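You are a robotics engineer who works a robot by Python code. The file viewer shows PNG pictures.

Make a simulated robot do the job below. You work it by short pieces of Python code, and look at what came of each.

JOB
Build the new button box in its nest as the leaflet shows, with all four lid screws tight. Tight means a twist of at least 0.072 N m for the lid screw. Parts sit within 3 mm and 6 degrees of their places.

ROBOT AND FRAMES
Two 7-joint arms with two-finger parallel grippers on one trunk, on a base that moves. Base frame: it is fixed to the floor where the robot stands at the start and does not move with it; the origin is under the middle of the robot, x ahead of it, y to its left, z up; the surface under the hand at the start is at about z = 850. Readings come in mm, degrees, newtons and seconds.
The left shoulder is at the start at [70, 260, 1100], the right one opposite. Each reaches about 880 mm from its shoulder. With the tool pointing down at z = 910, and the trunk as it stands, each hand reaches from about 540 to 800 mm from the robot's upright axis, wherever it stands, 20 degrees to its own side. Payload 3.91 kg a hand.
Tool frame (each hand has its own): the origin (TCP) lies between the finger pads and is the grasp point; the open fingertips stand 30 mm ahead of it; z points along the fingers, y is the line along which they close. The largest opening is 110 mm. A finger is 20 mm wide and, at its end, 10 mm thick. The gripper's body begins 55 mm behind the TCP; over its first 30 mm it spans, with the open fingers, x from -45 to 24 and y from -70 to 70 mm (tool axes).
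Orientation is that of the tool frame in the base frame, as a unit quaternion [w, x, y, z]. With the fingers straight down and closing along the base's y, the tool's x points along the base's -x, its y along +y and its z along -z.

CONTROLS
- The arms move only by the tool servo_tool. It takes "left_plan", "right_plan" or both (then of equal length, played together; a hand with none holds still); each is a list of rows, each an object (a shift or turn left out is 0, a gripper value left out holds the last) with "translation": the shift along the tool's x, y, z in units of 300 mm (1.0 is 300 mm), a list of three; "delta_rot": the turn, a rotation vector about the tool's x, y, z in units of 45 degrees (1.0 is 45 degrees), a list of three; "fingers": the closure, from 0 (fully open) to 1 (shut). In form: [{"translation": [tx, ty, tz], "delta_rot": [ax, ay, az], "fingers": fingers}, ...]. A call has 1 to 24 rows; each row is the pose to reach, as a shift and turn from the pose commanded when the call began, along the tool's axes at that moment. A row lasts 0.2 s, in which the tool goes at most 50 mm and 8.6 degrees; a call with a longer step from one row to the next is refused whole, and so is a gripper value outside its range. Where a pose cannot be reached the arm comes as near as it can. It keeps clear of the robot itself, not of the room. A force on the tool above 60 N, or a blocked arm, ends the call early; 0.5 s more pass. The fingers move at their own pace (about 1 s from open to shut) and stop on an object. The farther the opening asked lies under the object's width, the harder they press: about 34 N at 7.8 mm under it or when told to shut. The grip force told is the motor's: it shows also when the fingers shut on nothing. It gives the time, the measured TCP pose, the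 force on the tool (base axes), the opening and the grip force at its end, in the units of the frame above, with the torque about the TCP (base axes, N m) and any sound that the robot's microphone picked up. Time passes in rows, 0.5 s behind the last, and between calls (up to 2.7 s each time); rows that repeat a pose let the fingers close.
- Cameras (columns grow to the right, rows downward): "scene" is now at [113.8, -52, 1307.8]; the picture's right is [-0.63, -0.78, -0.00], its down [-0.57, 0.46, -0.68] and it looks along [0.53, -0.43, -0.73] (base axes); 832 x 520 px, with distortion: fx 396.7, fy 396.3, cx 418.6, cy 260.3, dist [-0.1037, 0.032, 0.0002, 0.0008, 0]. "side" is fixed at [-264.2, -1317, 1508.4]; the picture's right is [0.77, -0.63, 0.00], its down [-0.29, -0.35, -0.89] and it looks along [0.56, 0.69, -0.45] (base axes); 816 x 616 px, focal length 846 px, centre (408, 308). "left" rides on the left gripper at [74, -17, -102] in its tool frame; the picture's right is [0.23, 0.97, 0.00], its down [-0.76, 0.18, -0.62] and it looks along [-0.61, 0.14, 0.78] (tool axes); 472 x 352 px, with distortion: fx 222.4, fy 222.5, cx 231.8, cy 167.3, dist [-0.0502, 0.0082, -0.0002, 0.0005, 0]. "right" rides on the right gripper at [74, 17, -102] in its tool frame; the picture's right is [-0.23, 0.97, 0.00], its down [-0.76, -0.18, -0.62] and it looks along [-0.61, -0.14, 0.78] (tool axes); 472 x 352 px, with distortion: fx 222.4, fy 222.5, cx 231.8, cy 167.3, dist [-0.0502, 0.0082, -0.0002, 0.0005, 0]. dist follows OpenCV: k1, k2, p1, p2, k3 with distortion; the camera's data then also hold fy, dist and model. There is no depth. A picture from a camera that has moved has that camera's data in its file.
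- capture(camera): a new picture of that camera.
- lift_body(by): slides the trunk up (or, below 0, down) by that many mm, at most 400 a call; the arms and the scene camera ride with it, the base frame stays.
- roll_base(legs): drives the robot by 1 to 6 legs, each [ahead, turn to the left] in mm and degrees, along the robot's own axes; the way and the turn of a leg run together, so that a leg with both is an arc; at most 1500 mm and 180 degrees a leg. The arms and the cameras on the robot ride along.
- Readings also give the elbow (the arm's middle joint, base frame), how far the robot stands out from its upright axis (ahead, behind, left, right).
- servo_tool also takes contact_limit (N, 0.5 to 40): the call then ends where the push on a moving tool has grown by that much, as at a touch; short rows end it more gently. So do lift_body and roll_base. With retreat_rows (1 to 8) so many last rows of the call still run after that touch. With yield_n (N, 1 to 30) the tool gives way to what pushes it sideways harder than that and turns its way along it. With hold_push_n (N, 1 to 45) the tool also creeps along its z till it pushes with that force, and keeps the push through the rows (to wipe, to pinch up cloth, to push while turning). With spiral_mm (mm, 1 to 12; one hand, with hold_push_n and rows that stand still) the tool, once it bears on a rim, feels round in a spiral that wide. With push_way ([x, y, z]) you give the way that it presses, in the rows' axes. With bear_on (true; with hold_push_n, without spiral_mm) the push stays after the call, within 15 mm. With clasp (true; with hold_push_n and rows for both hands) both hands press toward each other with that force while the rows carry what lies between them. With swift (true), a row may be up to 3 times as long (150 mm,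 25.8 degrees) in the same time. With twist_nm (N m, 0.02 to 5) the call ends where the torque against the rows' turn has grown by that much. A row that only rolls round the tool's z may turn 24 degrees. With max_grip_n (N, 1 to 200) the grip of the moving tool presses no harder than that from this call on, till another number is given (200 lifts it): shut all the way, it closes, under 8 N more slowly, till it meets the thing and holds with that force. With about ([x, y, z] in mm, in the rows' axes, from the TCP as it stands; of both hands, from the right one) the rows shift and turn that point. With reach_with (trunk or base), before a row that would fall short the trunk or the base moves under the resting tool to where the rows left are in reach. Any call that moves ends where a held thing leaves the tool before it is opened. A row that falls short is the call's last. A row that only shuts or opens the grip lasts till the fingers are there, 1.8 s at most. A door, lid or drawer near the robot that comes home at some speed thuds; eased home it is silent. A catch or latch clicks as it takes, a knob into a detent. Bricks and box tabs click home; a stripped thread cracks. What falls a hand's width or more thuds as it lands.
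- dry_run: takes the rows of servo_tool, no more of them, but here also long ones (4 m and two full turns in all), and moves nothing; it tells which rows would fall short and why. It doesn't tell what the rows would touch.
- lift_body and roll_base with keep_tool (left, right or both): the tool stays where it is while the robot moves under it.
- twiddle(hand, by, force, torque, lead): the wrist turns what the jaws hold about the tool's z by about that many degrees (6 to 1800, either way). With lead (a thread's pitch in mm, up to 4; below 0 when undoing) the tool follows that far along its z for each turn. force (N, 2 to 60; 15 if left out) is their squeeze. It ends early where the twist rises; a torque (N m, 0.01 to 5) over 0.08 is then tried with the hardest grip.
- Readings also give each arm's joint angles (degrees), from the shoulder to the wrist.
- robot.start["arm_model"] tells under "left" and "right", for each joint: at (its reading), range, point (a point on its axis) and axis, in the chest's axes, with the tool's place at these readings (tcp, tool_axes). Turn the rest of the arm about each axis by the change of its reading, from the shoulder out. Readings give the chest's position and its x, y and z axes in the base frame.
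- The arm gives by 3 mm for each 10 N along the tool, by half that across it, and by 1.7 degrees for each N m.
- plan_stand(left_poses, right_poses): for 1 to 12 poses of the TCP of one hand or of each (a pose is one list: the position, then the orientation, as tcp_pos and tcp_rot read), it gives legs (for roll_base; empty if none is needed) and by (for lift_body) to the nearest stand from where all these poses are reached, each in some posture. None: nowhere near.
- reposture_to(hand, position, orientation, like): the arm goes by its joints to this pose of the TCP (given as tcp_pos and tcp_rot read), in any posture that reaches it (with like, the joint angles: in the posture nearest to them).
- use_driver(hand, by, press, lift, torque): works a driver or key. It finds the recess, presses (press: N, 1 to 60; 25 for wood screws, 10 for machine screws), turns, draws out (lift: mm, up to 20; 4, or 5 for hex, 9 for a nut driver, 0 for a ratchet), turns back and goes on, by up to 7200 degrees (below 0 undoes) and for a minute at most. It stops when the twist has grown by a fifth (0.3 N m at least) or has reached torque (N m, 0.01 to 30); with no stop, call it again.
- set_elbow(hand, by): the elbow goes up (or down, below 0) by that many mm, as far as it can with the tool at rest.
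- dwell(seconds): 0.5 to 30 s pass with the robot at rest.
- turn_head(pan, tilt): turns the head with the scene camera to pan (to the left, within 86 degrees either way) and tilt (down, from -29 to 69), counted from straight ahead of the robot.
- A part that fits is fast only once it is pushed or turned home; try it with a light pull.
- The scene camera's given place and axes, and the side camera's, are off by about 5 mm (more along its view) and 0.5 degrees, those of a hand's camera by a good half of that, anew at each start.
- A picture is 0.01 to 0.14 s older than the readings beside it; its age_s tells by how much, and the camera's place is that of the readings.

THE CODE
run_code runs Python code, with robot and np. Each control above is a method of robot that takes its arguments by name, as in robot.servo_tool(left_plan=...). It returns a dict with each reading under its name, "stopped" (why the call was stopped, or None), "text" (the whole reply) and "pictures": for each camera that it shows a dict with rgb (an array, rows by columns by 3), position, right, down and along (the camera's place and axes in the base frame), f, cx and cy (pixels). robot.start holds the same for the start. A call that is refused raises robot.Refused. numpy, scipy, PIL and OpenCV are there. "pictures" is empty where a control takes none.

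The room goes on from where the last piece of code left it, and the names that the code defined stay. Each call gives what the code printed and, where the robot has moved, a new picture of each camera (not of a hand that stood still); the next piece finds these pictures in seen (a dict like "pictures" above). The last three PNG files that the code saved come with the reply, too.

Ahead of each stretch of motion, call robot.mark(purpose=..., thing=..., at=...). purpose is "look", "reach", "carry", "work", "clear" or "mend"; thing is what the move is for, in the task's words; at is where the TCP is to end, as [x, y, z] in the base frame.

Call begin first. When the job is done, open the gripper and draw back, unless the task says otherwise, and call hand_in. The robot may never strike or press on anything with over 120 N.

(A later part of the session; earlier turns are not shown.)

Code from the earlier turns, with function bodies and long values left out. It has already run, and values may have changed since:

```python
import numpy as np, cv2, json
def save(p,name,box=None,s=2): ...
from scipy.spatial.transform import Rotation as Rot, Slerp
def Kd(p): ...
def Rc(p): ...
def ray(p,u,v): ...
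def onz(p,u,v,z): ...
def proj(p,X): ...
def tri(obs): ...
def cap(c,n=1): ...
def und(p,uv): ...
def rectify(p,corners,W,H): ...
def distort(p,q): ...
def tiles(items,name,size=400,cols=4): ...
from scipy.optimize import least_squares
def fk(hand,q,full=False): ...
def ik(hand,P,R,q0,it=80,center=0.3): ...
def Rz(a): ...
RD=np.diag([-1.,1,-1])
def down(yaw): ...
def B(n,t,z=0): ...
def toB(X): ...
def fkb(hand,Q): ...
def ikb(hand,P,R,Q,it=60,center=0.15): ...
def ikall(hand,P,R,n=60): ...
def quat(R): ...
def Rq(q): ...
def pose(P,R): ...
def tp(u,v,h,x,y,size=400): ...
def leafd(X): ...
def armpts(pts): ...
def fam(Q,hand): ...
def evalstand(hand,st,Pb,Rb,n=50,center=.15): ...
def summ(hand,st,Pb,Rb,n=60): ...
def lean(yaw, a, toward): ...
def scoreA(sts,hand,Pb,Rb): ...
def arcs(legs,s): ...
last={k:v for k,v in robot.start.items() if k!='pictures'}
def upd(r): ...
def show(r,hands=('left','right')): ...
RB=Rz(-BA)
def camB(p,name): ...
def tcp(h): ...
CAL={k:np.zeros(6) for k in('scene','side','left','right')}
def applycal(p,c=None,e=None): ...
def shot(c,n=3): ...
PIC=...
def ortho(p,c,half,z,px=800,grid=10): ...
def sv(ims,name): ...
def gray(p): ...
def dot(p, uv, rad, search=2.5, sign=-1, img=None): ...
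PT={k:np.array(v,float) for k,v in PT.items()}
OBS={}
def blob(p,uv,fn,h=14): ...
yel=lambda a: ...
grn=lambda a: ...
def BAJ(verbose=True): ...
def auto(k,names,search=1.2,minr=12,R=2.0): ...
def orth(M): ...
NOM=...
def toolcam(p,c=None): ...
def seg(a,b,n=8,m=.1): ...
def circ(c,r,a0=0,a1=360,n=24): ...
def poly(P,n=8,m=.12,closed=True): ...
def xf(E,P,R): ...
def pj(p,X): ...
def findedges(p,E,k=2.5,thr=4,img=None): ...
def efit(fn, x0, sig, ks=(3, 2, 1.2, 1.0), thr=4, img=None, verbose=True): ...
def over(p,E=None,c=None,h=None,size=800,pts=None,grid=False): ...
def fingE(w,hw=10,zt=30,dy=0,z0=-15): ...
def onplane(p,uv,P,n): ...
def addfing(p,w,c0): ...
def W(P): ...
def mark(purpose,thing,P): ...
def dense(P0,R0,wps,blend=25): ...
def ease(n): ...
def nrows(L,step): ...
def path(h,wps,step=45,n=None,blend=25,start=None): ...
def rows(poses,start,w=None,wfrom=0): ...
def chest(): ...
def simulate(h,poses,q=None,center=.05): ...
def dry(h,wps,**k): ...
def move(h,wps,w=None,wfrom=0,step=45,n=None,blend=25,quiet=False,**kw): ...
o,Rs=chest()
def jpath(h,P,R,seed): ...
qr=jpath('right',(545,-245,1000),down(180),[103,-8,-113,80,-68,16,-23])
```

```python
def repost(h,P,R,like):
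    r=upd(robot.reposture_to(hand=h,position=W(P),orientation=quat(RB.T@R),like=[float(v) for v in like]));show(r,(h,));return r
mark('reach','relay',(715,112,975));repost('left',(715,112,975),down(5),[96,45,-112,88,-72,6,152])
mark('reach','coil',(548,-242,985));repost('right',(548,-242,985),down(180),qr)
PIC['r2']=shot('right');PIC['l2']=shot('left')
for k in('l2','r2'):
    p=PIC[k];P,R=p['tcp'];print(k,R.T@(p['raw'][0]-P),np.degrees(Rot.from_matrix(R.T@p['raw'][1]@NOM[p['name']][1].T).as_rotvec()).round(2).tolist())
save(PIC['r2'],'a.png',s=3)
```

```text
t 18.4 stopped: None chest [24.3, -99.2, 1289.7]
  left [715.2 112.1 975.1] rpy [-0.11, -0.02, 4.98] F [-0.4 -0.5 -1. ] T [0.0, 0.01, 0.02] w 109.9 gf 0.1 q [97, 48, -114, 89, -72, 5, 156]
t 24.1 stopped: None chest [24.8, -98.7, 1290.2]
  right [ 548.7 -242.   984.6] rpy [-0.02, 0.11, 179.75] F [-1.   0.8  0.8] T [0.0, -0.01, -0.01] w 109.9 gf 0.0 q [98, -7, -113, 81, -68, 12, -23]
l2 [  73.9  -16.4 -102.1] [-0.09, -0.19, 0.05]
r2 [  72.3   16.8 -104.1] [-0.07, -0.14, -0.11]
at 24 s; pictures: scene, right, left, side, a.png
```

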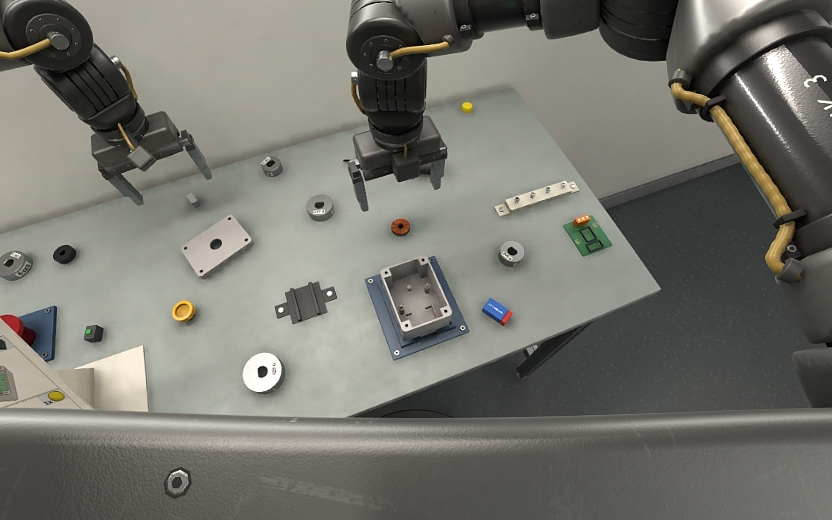

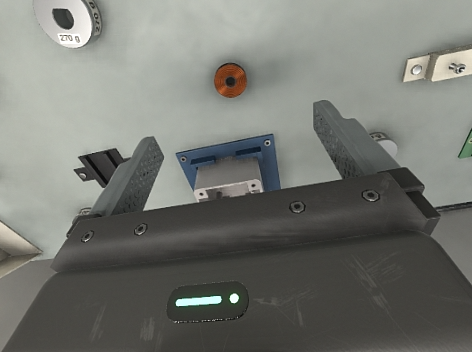

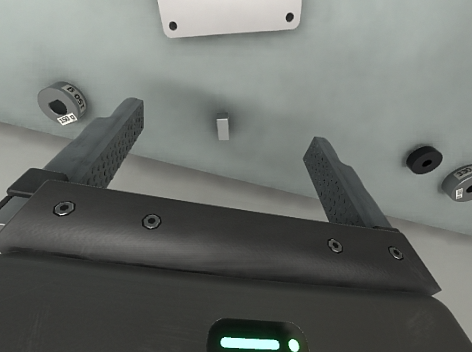

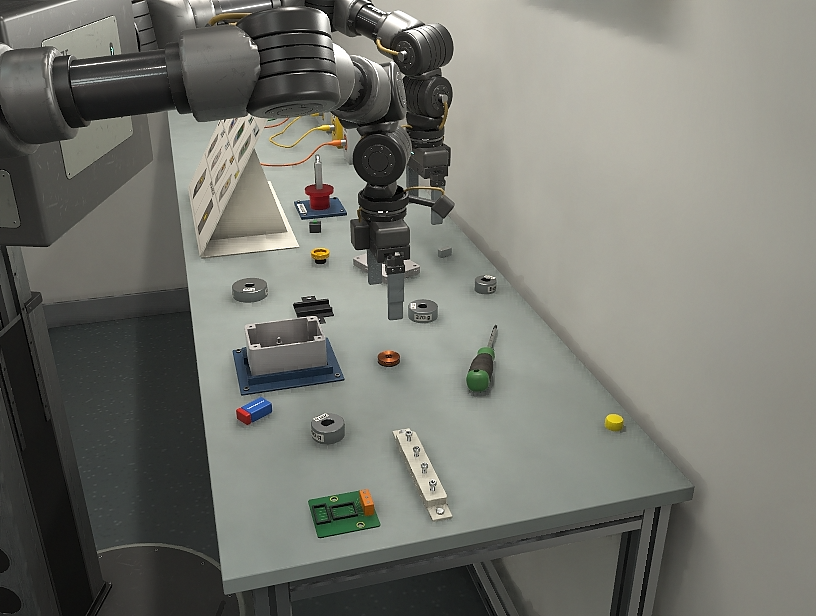

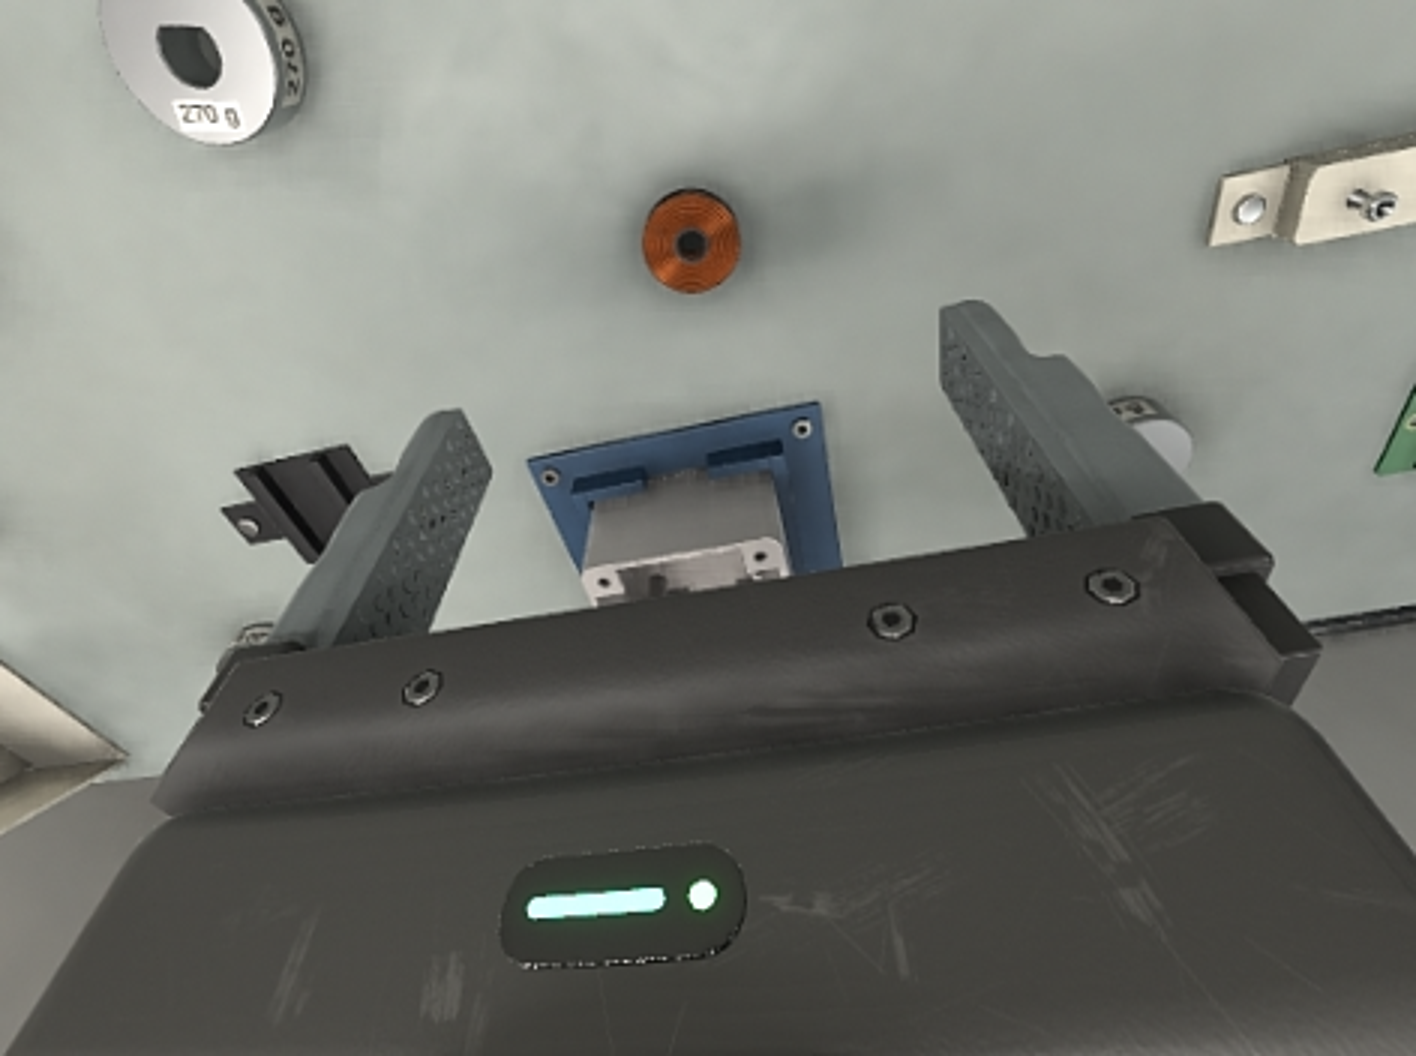

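```python
CMD={'left':(np.array([715,112,975.]),down(5)),'right':(np.array([548,-242,985.]),down(180))}
def camtool(p):
    o,R=p.get('raw0',p['raw']);t,Rn=NOM[p['name']];Rt=R@Rn.T;return o-Rt@t,Rt
def dR(A,B_): return np.degrees(Rot.from_matrix(A@B_.T).as_rotvec())
for k in('l2','r2'):
    p=PIC[k];h=p['name'];a=camtool(p);b=p['tcp'];o,Rs=chest();f=fk(h,last[h+'_joint angles'])
    print(k,'cam-cmd',a[0]-CMD[h][0],dR(a[1],CMD[h][1]).round(2).tolist(),'read-cmd',b[0]-CMD[h][0],dR(b[1],CMD[h][1]).round(2).tolist(),'fk-cmd',Rs@f[0]+o-CMD[h][0],dR(Rs@f[1],CMD[h][1]).round(2).tolist())
auto('r2',['bFL','bFR','nFL','nFR'],3);auto('l2',['lid1','lid2'],4)
BAJ()
def coilE(c,r,zt): return np.vstack([circ([c[0],c[1],zt],r,n=40)])
p=PIC['r2']
x=efit(lambda x:[(p,coilE(x,x[2],857.7))],[553,-240.5,16.5],[3,3,1],img=lambda a:a[...,0]-a[...,2])
sv([over(p,coilE(x,x[2],857.7)),over(PIC['l2'],None,(222,127),22)],'a.png')
```

```text
l2 cam-cmd [ 1.1  1.2 -0.2] [-0.03, -0.1, -0.18] read-cmd [0.5 0.3 0. ] [-0.14, 0.08, -0.13] fk-cmd [0.1 0.3 0.7] [-0.04, -0.0, -0.18]
r2 cam-cmd [-1.5  0.1  1.2] [-0.04, 0.03, -0.14] read-cmd [ 0.7  0.  -0.4] [0.02, -0.11, -0.25] fk-cmd [1.  0.5 1.7] [-0.05, -0.12, -0.24]
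scene [1.71, -0.87, 13.33, -0.37, 0.32, -0.01] [1.23, 1.59, 0.8, 0.15, 0.11, 0.08]
side [-0.53, 3.09, 1.16, -0.26, -0.02, 0.17] [2.44, 2.29, 2.59, 0.12, 0.12, 0.17]
left [0.52, 0.3, 7.27, -0.01, 0.18, 0.24] [0.21, 0.21, 0.12, 0.08, 0.08, 0.05]
right [0.36, 2.54, -2.75, 0.23, -0.08, -0.18] [0.21, 0.26, 0.13, 0.09, 0.08, 0.05]
D [-0.01, 0.05, 0.01, -0.01, -0.0, 0.0] maxres (0.34, 'lid3')
L1 [-0.2, 0.18, -0.0, -0.04, -0.08, 0.02] maxres (0.74, 'lid1')
S0 [0.19, 0.09, -0.2, -0.01, 0.03, -0.02] maxres (0.66, 'lid4')
S2 [0.04, -0.28, 0.26, 0.04, 0.05, -0.0] maxres (0.3, 'bNL')
l0 [0.2, -0.18, -0.36, 0.03, 0.01, 0.03] maxres (0.26, 'nFL')
l1 [0.48, 0.2, 0.05, -0.07, 0.04, 0.08] maxres (0.29, 'green')
l2 [-0.25, -0.22, -0.4, 0.04, -0.01, -0.03] maxres (0.14, 'lid1')
r0 [0.11, 0.05, -0.01, -0.02, -0.03, 0.08] maxres (0.22, 'bFR')
r1 [-0.07, -0.11, -0.0, 0.02, -0.01, -0.04] maxres (0.07, 'bFR')
r2 [-0.34, -0.81, -0.27, 0.08, -0.05, 0.0] maxres (0.23, 'bFR')
bFL [ 448.6 -180.3  906.1] [0.4 0.4 0.7]
bFR [ 448.5 -242.7  906.1] [0.5 0.4 0.7]
bNL [ 356.  -180.4  906.3] [0.5 0.5 0.8]
bNR [ 355.8 -242.9  906.3] [0.5 0.5 0.8]
cap [ 798.6 -487.5  853.9] [1.  1.  1.4]
green [540.5 311.5 869.4] [0.9 1.  1.2]
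lid1 [644.7 139.  864.2] [0.6 0.5 0.8]
lid2 [679.1  52.8 864.2] [0.6 0.5 0.8]
lid3 [621.7  29.8 863.8] [0.6 0.5 0.8]
lid4 [586.9 116.4 864.3] [0.6 0.6 0.8]
nFL [ 468.2 -155.5  855.3] [0.5 0.4 0.7]
nFR [ 467.8 -267.7  855.4] [0.5 0.4 0.8]
nNL [ 335.9 -155.6  855.9] [0.5 0.5 0.9]
nNR [ 335.9 -267.8  855.5] [0.5 0.5 0.9]
fit [552.44, -240.39, 16.61] sd [0.07, 0.07, 0.05] n [(40, 40)] med px 0.05
at 24 s; pictures: a.png
```

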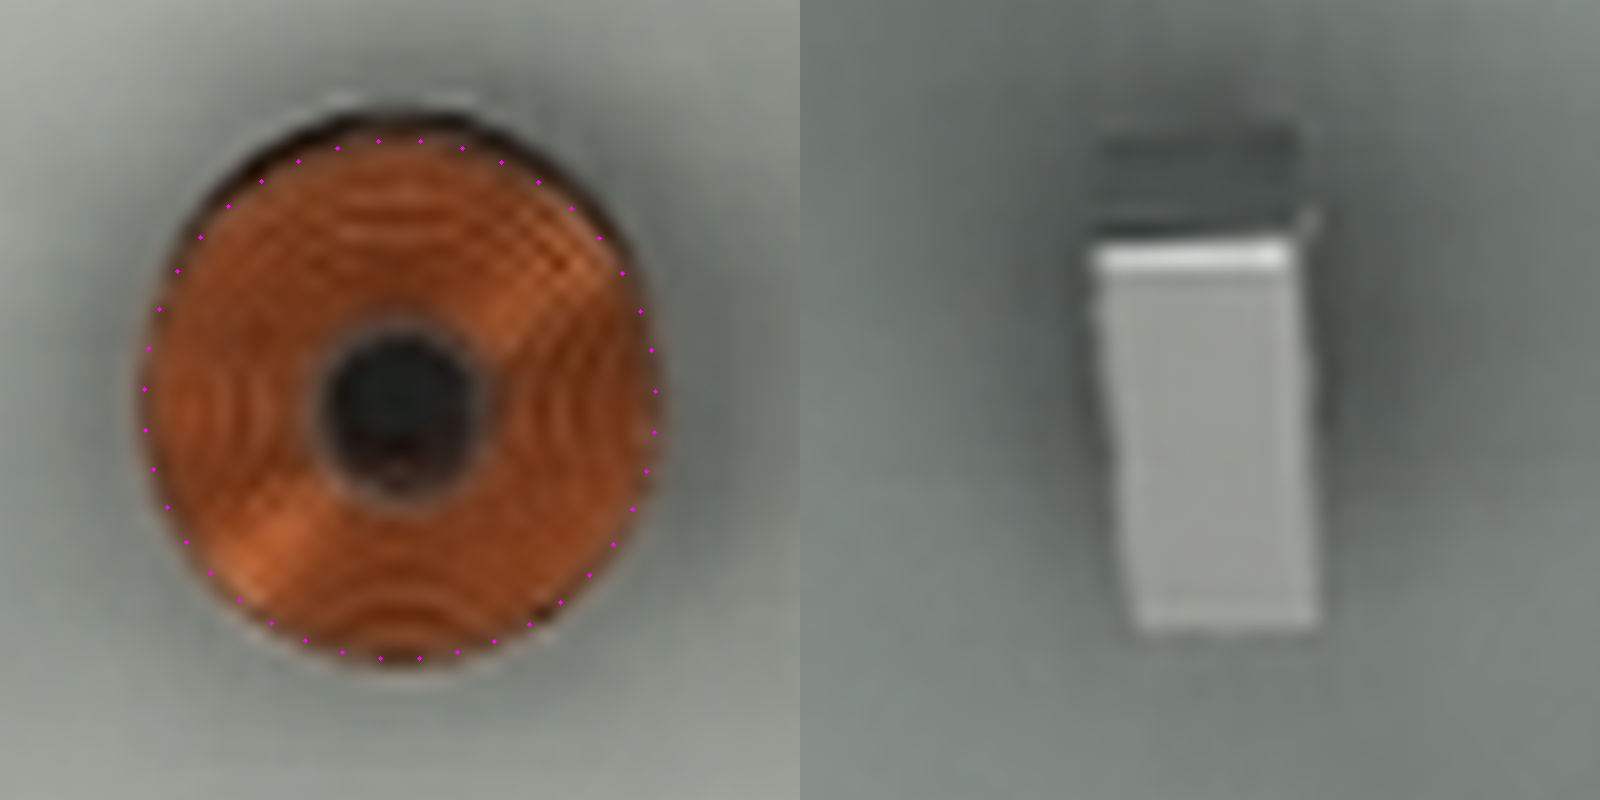

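```python
EST={h:(CMD[h][0]*.6+tcp(h)[0]*.4,orth(CMD[h][1]*.5+tcp(h)[1]*.5)) for h in CMD};NE={'left':2,'right':2};LOG=[]
def fuse(h,pred,r,reset=False):
    P,R=tcp(h);F=np.linalg.norm(r[h+'_contact_force'])
    if reset or pred is None: EST[h]=(P,R);NE[h]=1;return
    LOG.append((h,P-pred[0],dR(R,pred[1]),F))
    if F>2.5: EST[h]=pred;return
    NE[h]=min(NE[h]+1,4);g=1/NE[h]
    if np.linalg.norm(P-pred[0])>3: g=1;NE[h]=1;print('  !! off aim',P-pred[0])
    EST[h]=(pred[0]+(P-pred[0])*g,orth(pred[1]*(1-g)+R*g))
def move(h,wps,w=None,wfrom=0,step=45,n=None,blend=25,quiet=False,**kw):
    st=EST[h];ps=path(h,wps,step,n,blend,st)
    while ps:
        r=upd(robot.servo_tool(**{h+'_plan':rows(ps[:24],st,w,wfrom)},**kw))
        st=ps[:24][-1];ps=ps[24:];wfrom=0
        if r['stopped']:break
    d=tcp(h)[0]-st[0]
    fuse(h,st,r,bool(r['stopped']) or any(k in kw for k in('hold_push_n','yield_n')))
    if not quiet: show(r,(h,));print('    read-aim',d,'est',EST[h][0])
    return r
def grip(h,w,n=1,**kw):
    r=upd(robot.servo_tool(**{h+'_plan':[{'fingers':float(np.clip(1-w/110,0,1))}]*n},**kw));show(r,(h,));return r
def shot(c,n=3,pose=None):
    ps=[robot.capture(camera=c)['pictures'][c] for i in range(n)]
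    p=dict(ps[-1]); p['rgb']=np.mean([np.asarray(q['rgb'],float) for q in ps],0).round().astype(np.uint8)
    p=camB(p,c);p['tcps']=dict(EST);p['ws']={h:last[h+'_gripper_width'] for h in('left','right')}
    if c in('left','right'):
        P,R=pose or (EST[c] if np.linalg.norm(last[c+'_contact_force'])<2.5 else tcp(c))
        p['tcp']=(P,R);p['w']=last[c+'_gripper_width'];p['raw0']=p['raw'];p['raw']=(P+R@NOM[c][0],R@NOM[c][1])
    return applycal(p)
G=(553.4,-240.4,881.6)
mark('reach','coil',G)
move('right',[((553.4,-240.4,925),down(180)),(G,down(180))],w=48,step=22)
PIC['r3']=p=shot('right')
x=efit(lambda x:[(p,coilE(x,x[2],857.7)),(PIC['r2'],coilE(x[3:],x[5],857.7))],[553,-240.5,16.5]*2,[3,3,1]*2,img=lambda a:a[...,0]-a[...,2])
sv([over(p,np.vstack([coilE(x,x[2],857.7),xf(fingE(p['w'],9.6),*p['tcp'])]))],'a.png')
```

```text
t 25.7 stopped: None chest [23.5, -99.4, 1290.3]
  right [ 554.3 -239.9  881.5] rpy [0.02, -0.11, -179.92] F [-0.3  1.2  0.1] T [0.01, 0.03, 0.01] w 48.2 gf 0.1 q [87, -11, -121, 69, -61, 8, -28]
   right joints allow a turn about the tool's z of : [210.0, -160.0]
    read-aim [ 0.9  0.5 -0.1] est [ 553.7 -240.2  881.6]
fit [552.49, -240.79, 16.48, 552.44, -240.39, 16.61] sd [0.06, 0.05, 0.04, 0.07, 0.07, 0.05] n [(40, 40), (40, 40)] med px 0.05
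at 26 s; pictures: scene, right, side, a.png
```

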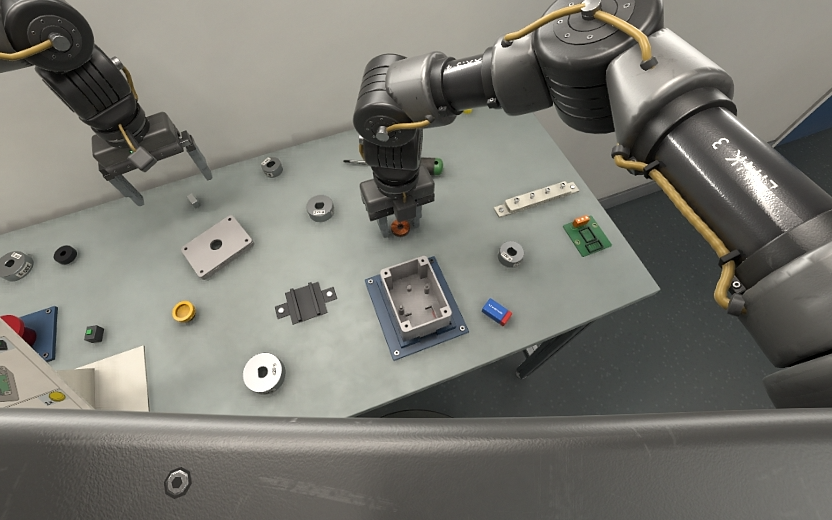

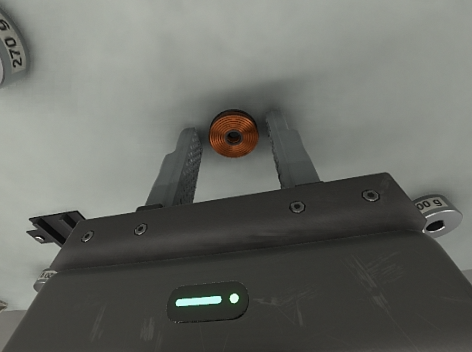

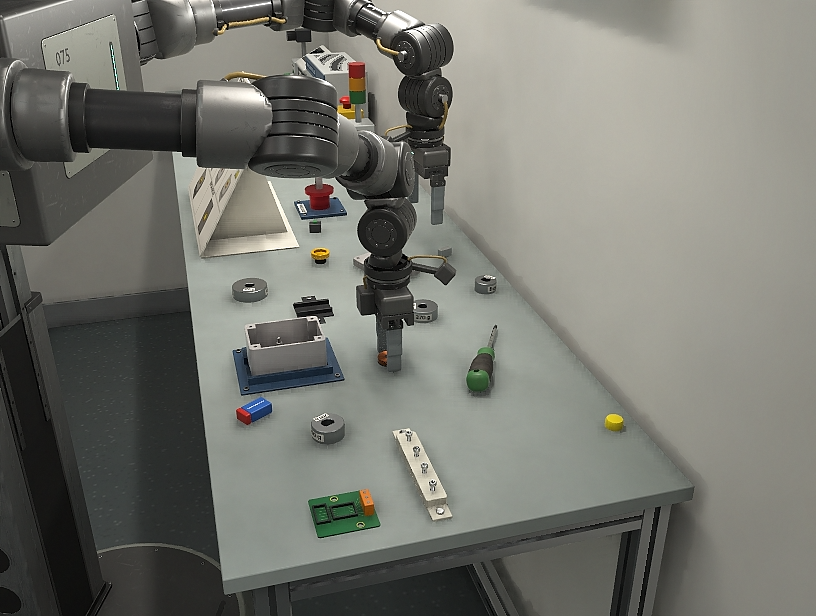

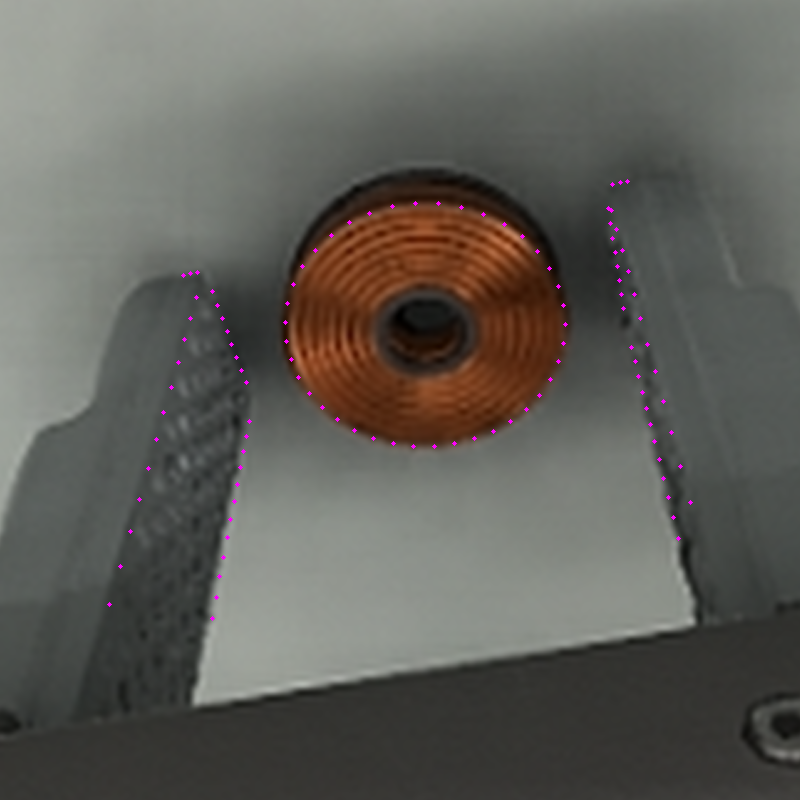

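```python
grip('right',0,max_grip_n=20)
H=(427.5,-211.6,952)
mark('carry','coil',H)
move('right',[((553,-240,965),None),((440,-213,965),down(183)),(H,None)],step=35,blend=45)
PIC['r4']=p=shot('right',5)
auto('r4',['bFL','bFR','bNL','bNR','nFL','nFR'],2.5)
sv([over(p,None,(235,125),85,1200,pts=[PT[k] for k in('bFL','bFR','bNL','bNR','nFL','nFR')],grid=True)],'a.png')
```

```text
t 26.9 stopped: None chest [23.5, -99.3, 1290.3]
  right [ 553.5 -239.8  880. ] rpy [0.02, -0.11, -179.92] F [ 0.  -0.5 -0.1] T [-0.01, 0.0, 0.0] w 32.6 gf 19.8 q [87, -11, -121, 70, -61, 8, -28]
   left_mean force : [-0.21, 0.1, 0.06]
   right_mean force : [-0.03, 0.11, -0.08]
   right joints allow a turn about the tool's z of : [210.0, -160.0]
t 28.9 stopped: None chest [23.7, -99.4, 1289.9]
  right [ 427.6 -212.3  951.5] rpy [-0.13, 0.09, -177.22] F [ 0.4 -0.1 -0.3] T [-0.04, -0.01, 0.02] w 32.6 gf 20.2 q [94, -5, -111, 108, -68, -3, -2]
   right joints allow a turn about the tool's z of : [170.0, -180.0]
    read-aim [ 0.1 -0.7 -0.5] est [ 427.5 -211.8  951.9]
miss r4 bNR [0.  2.5] 10
at 29 s; pictures: scene, right, side, a.png
```

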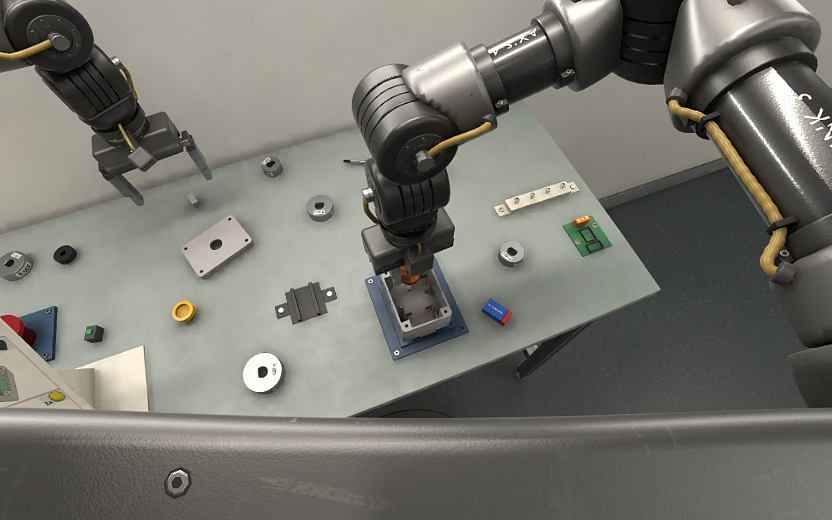

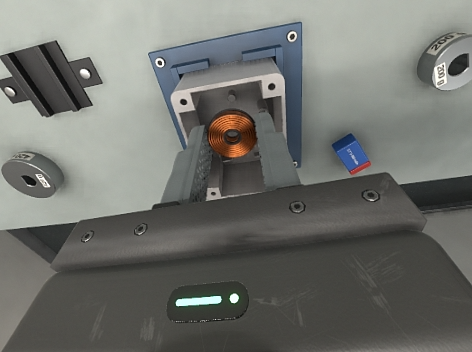

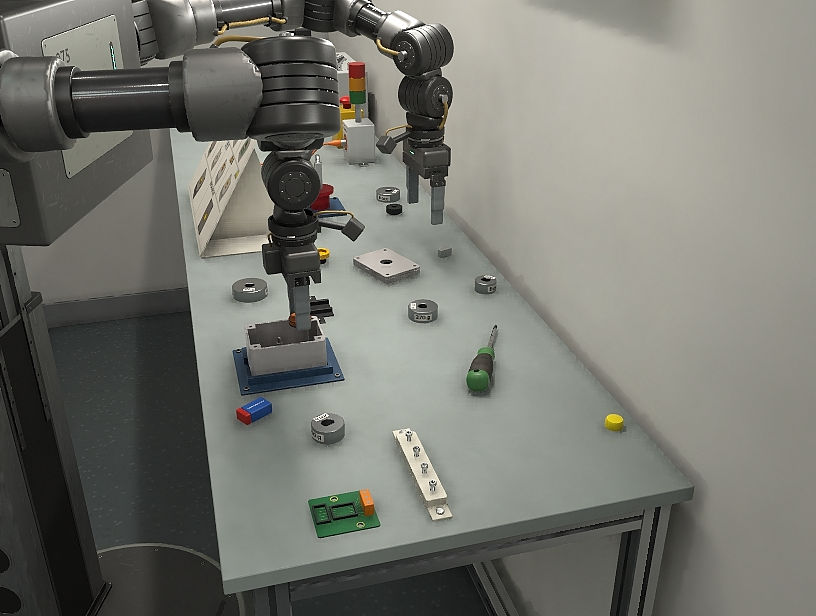

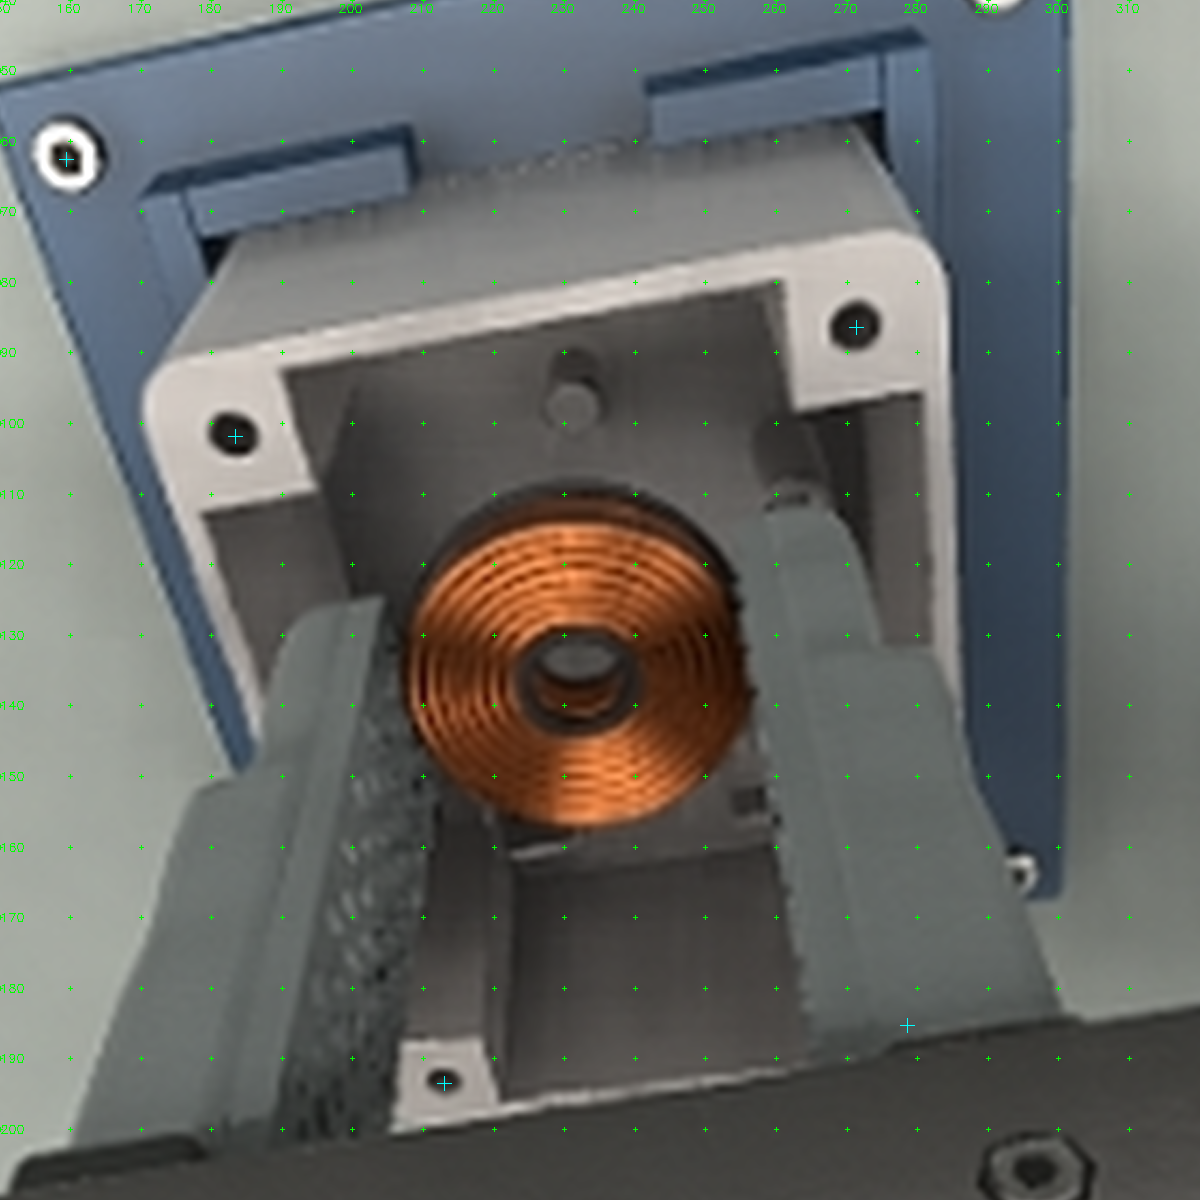

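```python
for k,uv in {'r4':(231.2,97.8),'S2':tp(416,300,50,339,290,800),'S0':tp(512,308,65,326,291,800),'l1':tp(246,62,38,1210,535,800)}.items(): OBS[k,'pin']=np.array(uv)
PT['pin']=np.array([427,-211.6,866.])
BAJ(False)
for k in('pin','bFL','bFR','bNL','bNR'):print(k,PT[k])
print({k:(proj(PIC[k],PT['pin'])-OBS[k,'pin']).round(2).tolist() for k in('r4','S2','S0','l1')},PIC['r4']['e'].round(2).tolist(),CAL['right'].round(2).tolist())
print('postR top',tri([(PIC['S2'],*tp(416,300,50,484,272,800)),(PIC['S0'],*tp(512,308,65,474,265,800)),(PIC['l1'],*tp(246,62,38,1094,512,800))]))
print('postL top',tri([(PIC['S2'],*tp(416,300,50,276,444,800)),(PIC['D'],*tp(288,355,60,1136,278,800)),(PIC['l1'],*tp(246,62,38,1320,388,800))]))
p=PIC['r4'];tc=toolcam(p)
x=efit(lambda x:[(tc,coilE(x,x[2],23.8))],[-1,0,16.5],[3,3,1],img=lambda a:a[...,0]-a[...,2])
x2=efit(lambda x:[(tc,coilE(x,x[2],23.8))],[-1,0,6],[3,3,1],ks=(1.5,1),img=lambda a:a[...,0]-a[...,2])
a=np.asarray(p['rgb'],float);q=dict(p);q['rgb']=np.clip((a-40)*3,0,255).astype(np.uint8)
sv([ortho(q,(402,-211),55,857),ortho(q,(402,-211),55,861)],'a.png')
```

```text
pin [ 430.  -211.5  865.5]
bFL [ 448.7 -180.3  906. ]
bFR [ 448.7 -242.6  906. ]
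bNL [ 356.1 -180.4  906.1]
bNR [ 355.9 -242.9  906.2]
{'r4': [0.03, -0.01], 'S2': [-0.07, 0.33], 'S0': [0.11, -0.06], 'l1': [0.07, 0.33]} [0.17, 0.08, 0.06, -0.02, -0.02, 0.03] [0.41, 2.5, -2.74, 0.21, -0.1, -0.18]
postR top (array([ 415.7, -237.6,  883.2]), array([0.6, 0.2, 0.4]))
postL top (array([ 396. , -185.6,  884.6]), array([0.4, 0.3, 0.4]))
fit [-0.6, -0.29, 16.48] sd [0.06, 0.07, 0.05] n [(40, 40)] med px 0.18
fit [-0.56, -0.16, 6.18] sd [0.05, 0.05, 0.04] n [(40, 40)] med px 0.08
at 29 s; pictures: a.png
```

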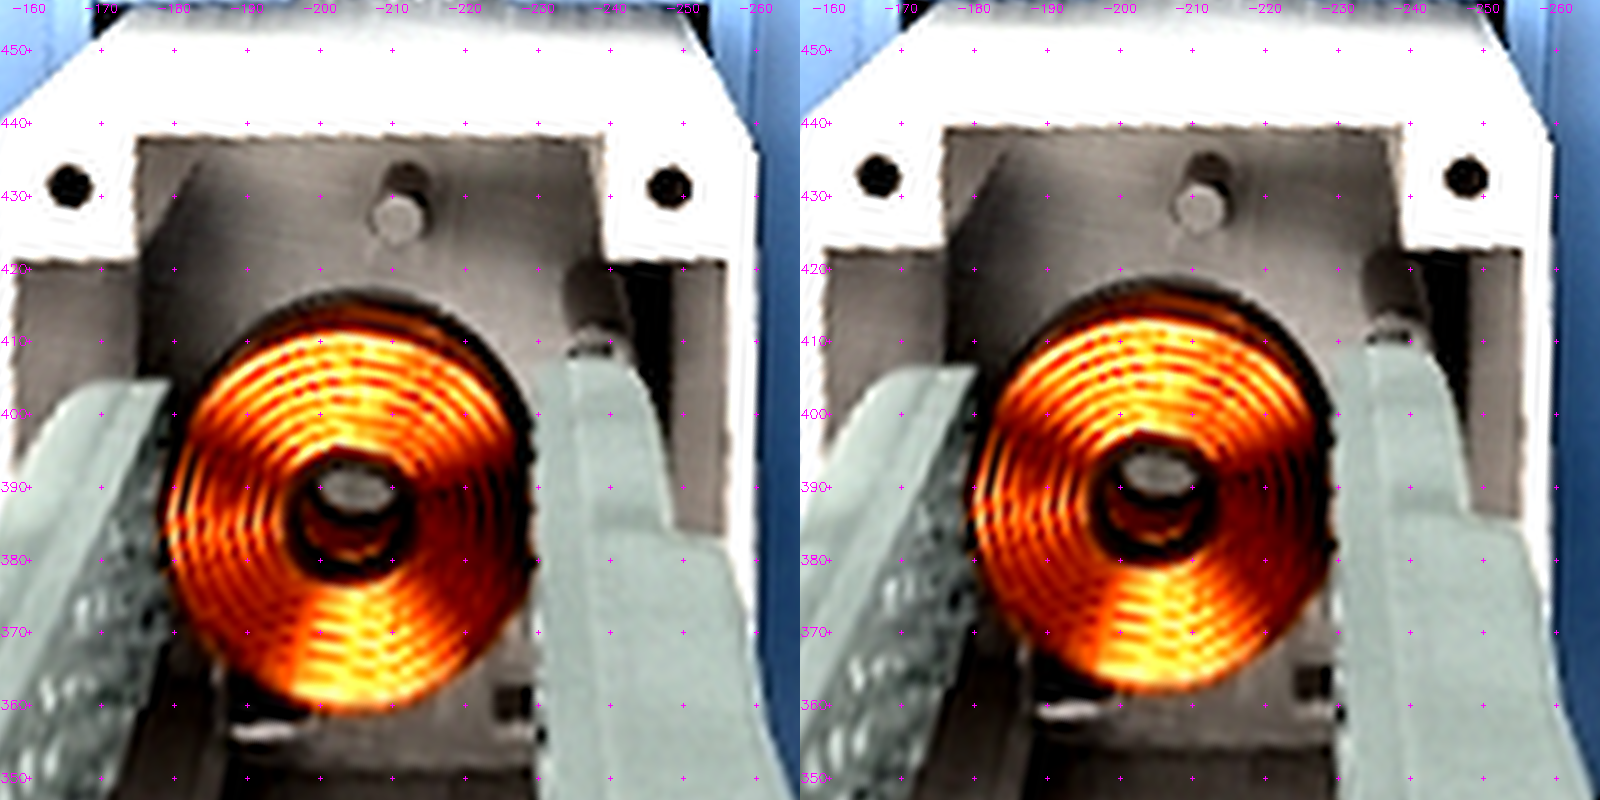

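```python
ZR=906.05
def farE(x):
    c=np.array([402.35,-211.5,ZR]);L=[seg([x[0],s*26,0],[x[0],s*36,0],6) for s in(1,-1)]+[seg([40,s*x[1],0],[51,s*x[1],0],6) for s in(1,-1)]+[seg([x[2],-22,0],[x[2],22,0],10),seg([x[3],-30,0],[x[3],30,0],10)]+[seg([15,s*x[k],0],[37,s*x[k],0],6) for s in(1,-1) for k in(4,5)]
    return xf(np.vstack(L),c,np.eye(3))
xb=efit(lambda x:[(PIC['r4'],farE(x))],[39,24,52,55,37,40],[1]*6,ks=(1.5,1))
T=(430.5,-211.6,885)
mark('carry','coil',(430.5,-211.6,887))
move('right',[((T[0],T[1],941),down(180))],n=3)
r=move('right',[(T,None)],step=6,contact_limit=4)
PIC['r5']=p=shot('right')
sv([over(p,None,(235,130),85,1000,pts=[PT[k] for k in('bFL','bFR','pin')])],'a.png')
```

```text
fit [38.83, 24.71, 51.78, 54.77, 37.38, 39.98] sd [0.07, 0.07, 0.07, 0.07, 0.08, 0.07] n [(68, 68)] med px 0.11
t 29.8 stopped: None chest [23.5, -99.3, 1289.9]
  right [ 430.6 -212.   941.9] rpy [-0.11, -0.02, -179.67] F [ 0.1  0.7 -0.2] T [0.02, 0.02, -0.01] w 32.6 gf 20.3 q [93, -5, -112, 106, -68, -3, -2]
   right joints allow a turn about the tool's z of : [170.0, -180.0]
    read-aim [ 0.1 -0.4  0.9] est [ 430.5 -211.7  941.2]
t 32.1 stopped: stopped in row 8 (right hand): the force on the tool changed by as much as was asked; the commanded pose now lies on the row's line, as far along as the tool got chest [23.7, -99.9, 1289.8]
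  right [ 430.3 -212.   907.8] rpy [-0.11, -0.02, -179.56] F [ 0.7  1.2 -0.7] T [0.0, -0.06, -0.02] w 32.6 gf 19.5 q [89, -6, -115, 103, -66, -6, -4]
   right joints allow a turn about the tool's z of : [180.0, -180.0]
   stopped in row 8 (right hand) : the force on the tool changed by as much as was asked; the commanded pose now lies on the row's line, as far along as the tool got
    read-aim [-0.2 -0.4 22.8] est [ 430.3 -212.   907.8]
at 32 s; pictures: scene, right, side, a.png
```

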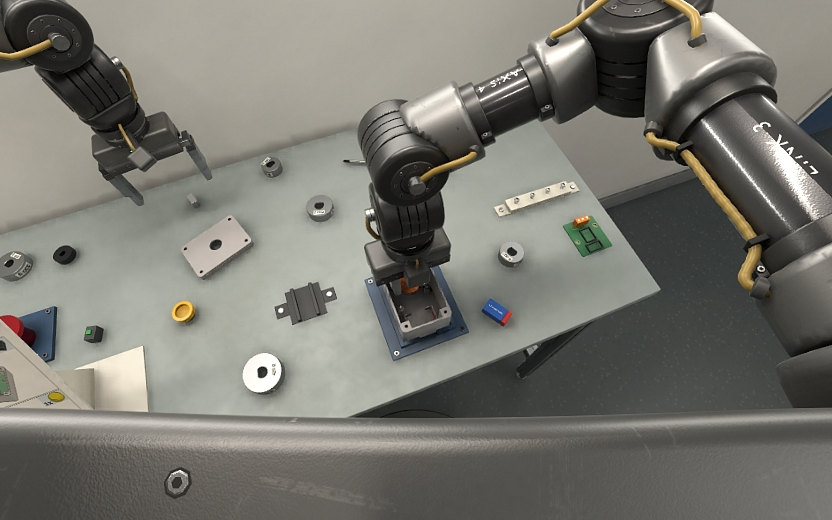

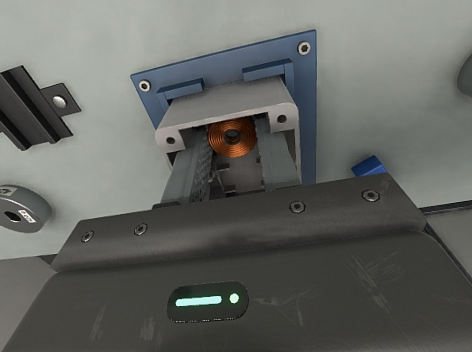

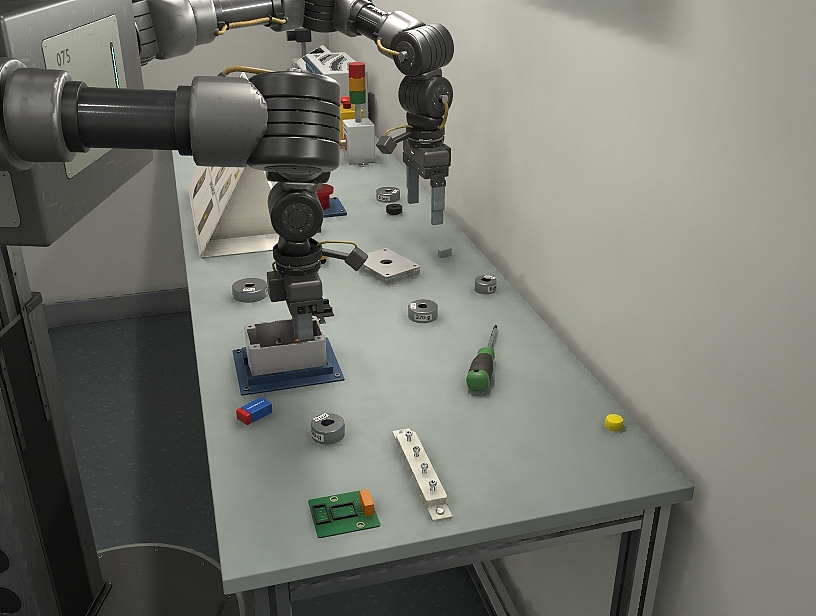

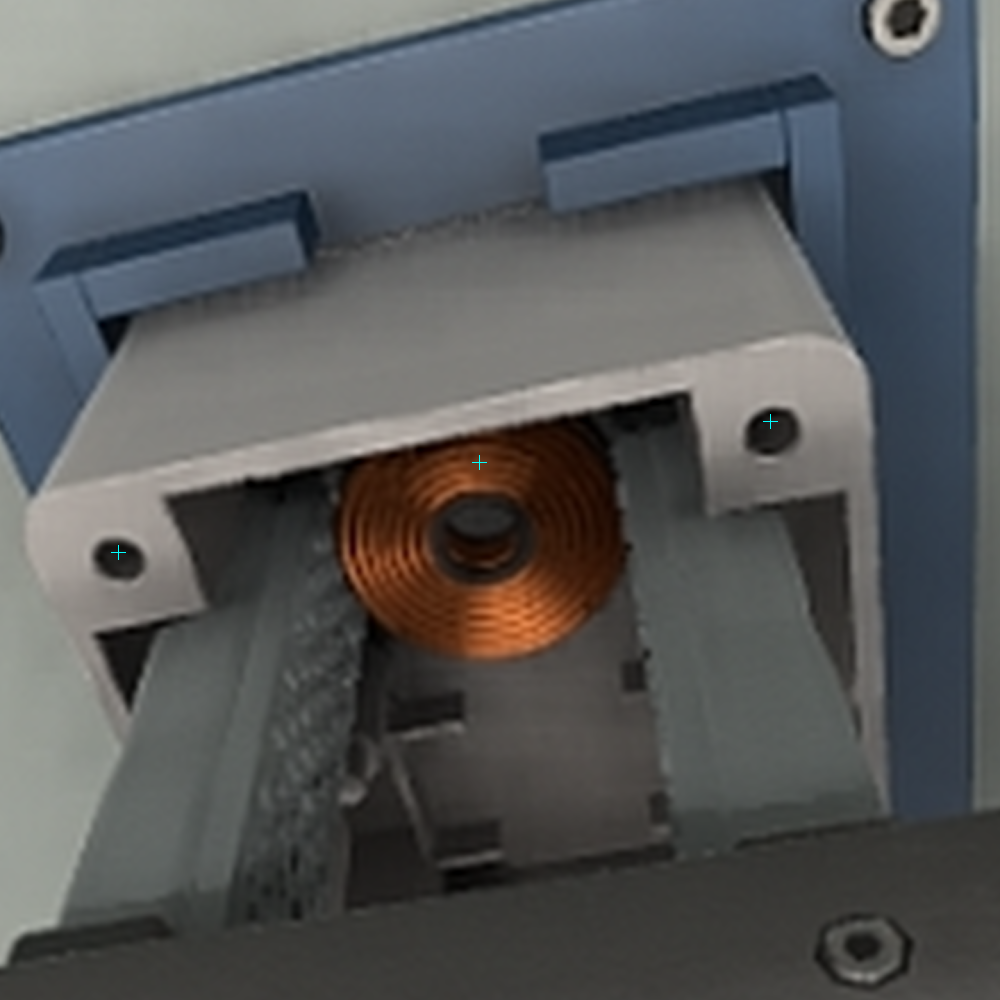

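```python
def locate(k,names,search=2.5,setest=True,sig=(1,1,.7,.12,.12,.25),pts=None):
    p=PIC[k];h=p['name'];auto(k,names,search);ns=[n for n in names if (k,n) in OBS];P,R=p['tcp']
    def cam(x):
        q=dict(p);Pn=P+x[:3];Rn=Rot.from_rotvec(np.radians(x[3:])).as_matrix()@R
        q['tcp']=(Pn,Rn);q['raw']=(Pn+Rn@NOM[h][0],Rn@NOM[h][1]);q['e']=np.zeros(6);return applycal(q)
    f=lambda x:np.r_[((pj(cam(x),[PT[n] for n in ns])-np.array([OBS[k,n] for n in ns]))/.25).ravel(),x/np.array(sig)]
    s=least_squares(f,np.zeros(6),loss='soft_l1');PIC[k]=cam(s.x)
    print('locate',k,'d',s.x.round(2).tolist(),'res',(s.fun[:-6]*.25).round(2).tolist(),'tcp',PIC[k]['tcp'][0].round(2).tolist(),'rpy',Rot.from_matrix(PIC[k]['tcp'][1]@RD).as_euler('xyz',degrees=True).round(2).tolist())
    if setest: EST[h]=PIC[k]['tcp'];NE[h]=4
    return PIC[k]
p=locate('r5',['bFL','bFR','nFL','nFR'])
xb=efit(lambda x:[(p,farE(x))],xb,[1]*6,ks=(1.5,1))
P,R=p['tcp']
for uv in [(776,515),(862,795),(160,628),(65,912)]:
    u=tp(235,130,85,*uv,1000);s=1 if uv[0]>500 else -1
    print([onplane(toolcam(p),u,np.array([xx,0,0.]),np.array([1.,0,0])) for xx in (9.6,11)])
```

```text
locate r5 d [0.19, -0.17, -0.61, 0.17, 0.03, 0.0] res [0.15, -0.05, 0.07, -0.13, -0.25, 0.06, -0.07, 0.14] tcp [430.45, -212.12, 907.19] rpy [-0.28, -0.05, -179.55]
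fit [38.65, 24.58, 51.49, 54.47, 37.33, 40.04] sd [0.07, 0.08, 0.06, 0.06, 0.07, 0.08] n [(62, 68)] med px 0.16
[array([ 9.6, 30.2, -0.1]), array([11. , 29.9, -2.4])]
[array([  9.6,  29.4, -38.7]), array([ 11. ,  29.2, -40.2])]
[array([  9.6, -30.7,   1.5]), array([ 11. , -29.7,  -0.8])]
[array([  9.6, -30.5, -37.2]), array([ 11. , -29.5, -38.7])]
at 32 s; pictures: none, as the robot has not moved
```

```python
def postE(p,c,r,zs,zb=855,r2=2.3,zt=884):
    d=p['position'][:2]-np.array(c[:2]);a=np.degrees(np.arctan2(d[1],d[0]));u=Rz(a)[:,1]
    L=[circ([c[0],c[1],zs],r,n=16),circ([c[0],c[1],zb],r,a-80,a+80,8)]+[seg(np.array([c[0],c[1],zb])+s*r*u,np.array([c[0],c[1],zs])+s*r*u,6) for s in(1,-1)]
    return np.vstack(L)
ks=['S0','S2','r4']
x=efit(lambda x:[(PIC[k],postE(PIC[k],x,x[2],x[3],x[4])[(16 if k=='r4' else 0):]) for k in ks],[415.7,-237.6,4.2,875,855],[1,1,.5,3,2],ks=(1.2,1,.8))
sv([over(PIC[k],postE(PIC[k],x,x[2],x[3],x[4]),h=14,size=530,pts=[[x[0],x[1],884]]) for k in ks],'a.png')
tiles([(PIC['D'],296,322,30),(shot('side'),296,322,30)],'b.png',800,2)
```

```text
fit [416.45, -237.8, 4.37, 875.04, 854.67] sd [0.11, 0.07, 0.06, 0.31, 0.3] n [(34, 36), (34, 36), (19, 20)] med px 0.15
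at 32 s; pictures: a.png, b.png
```

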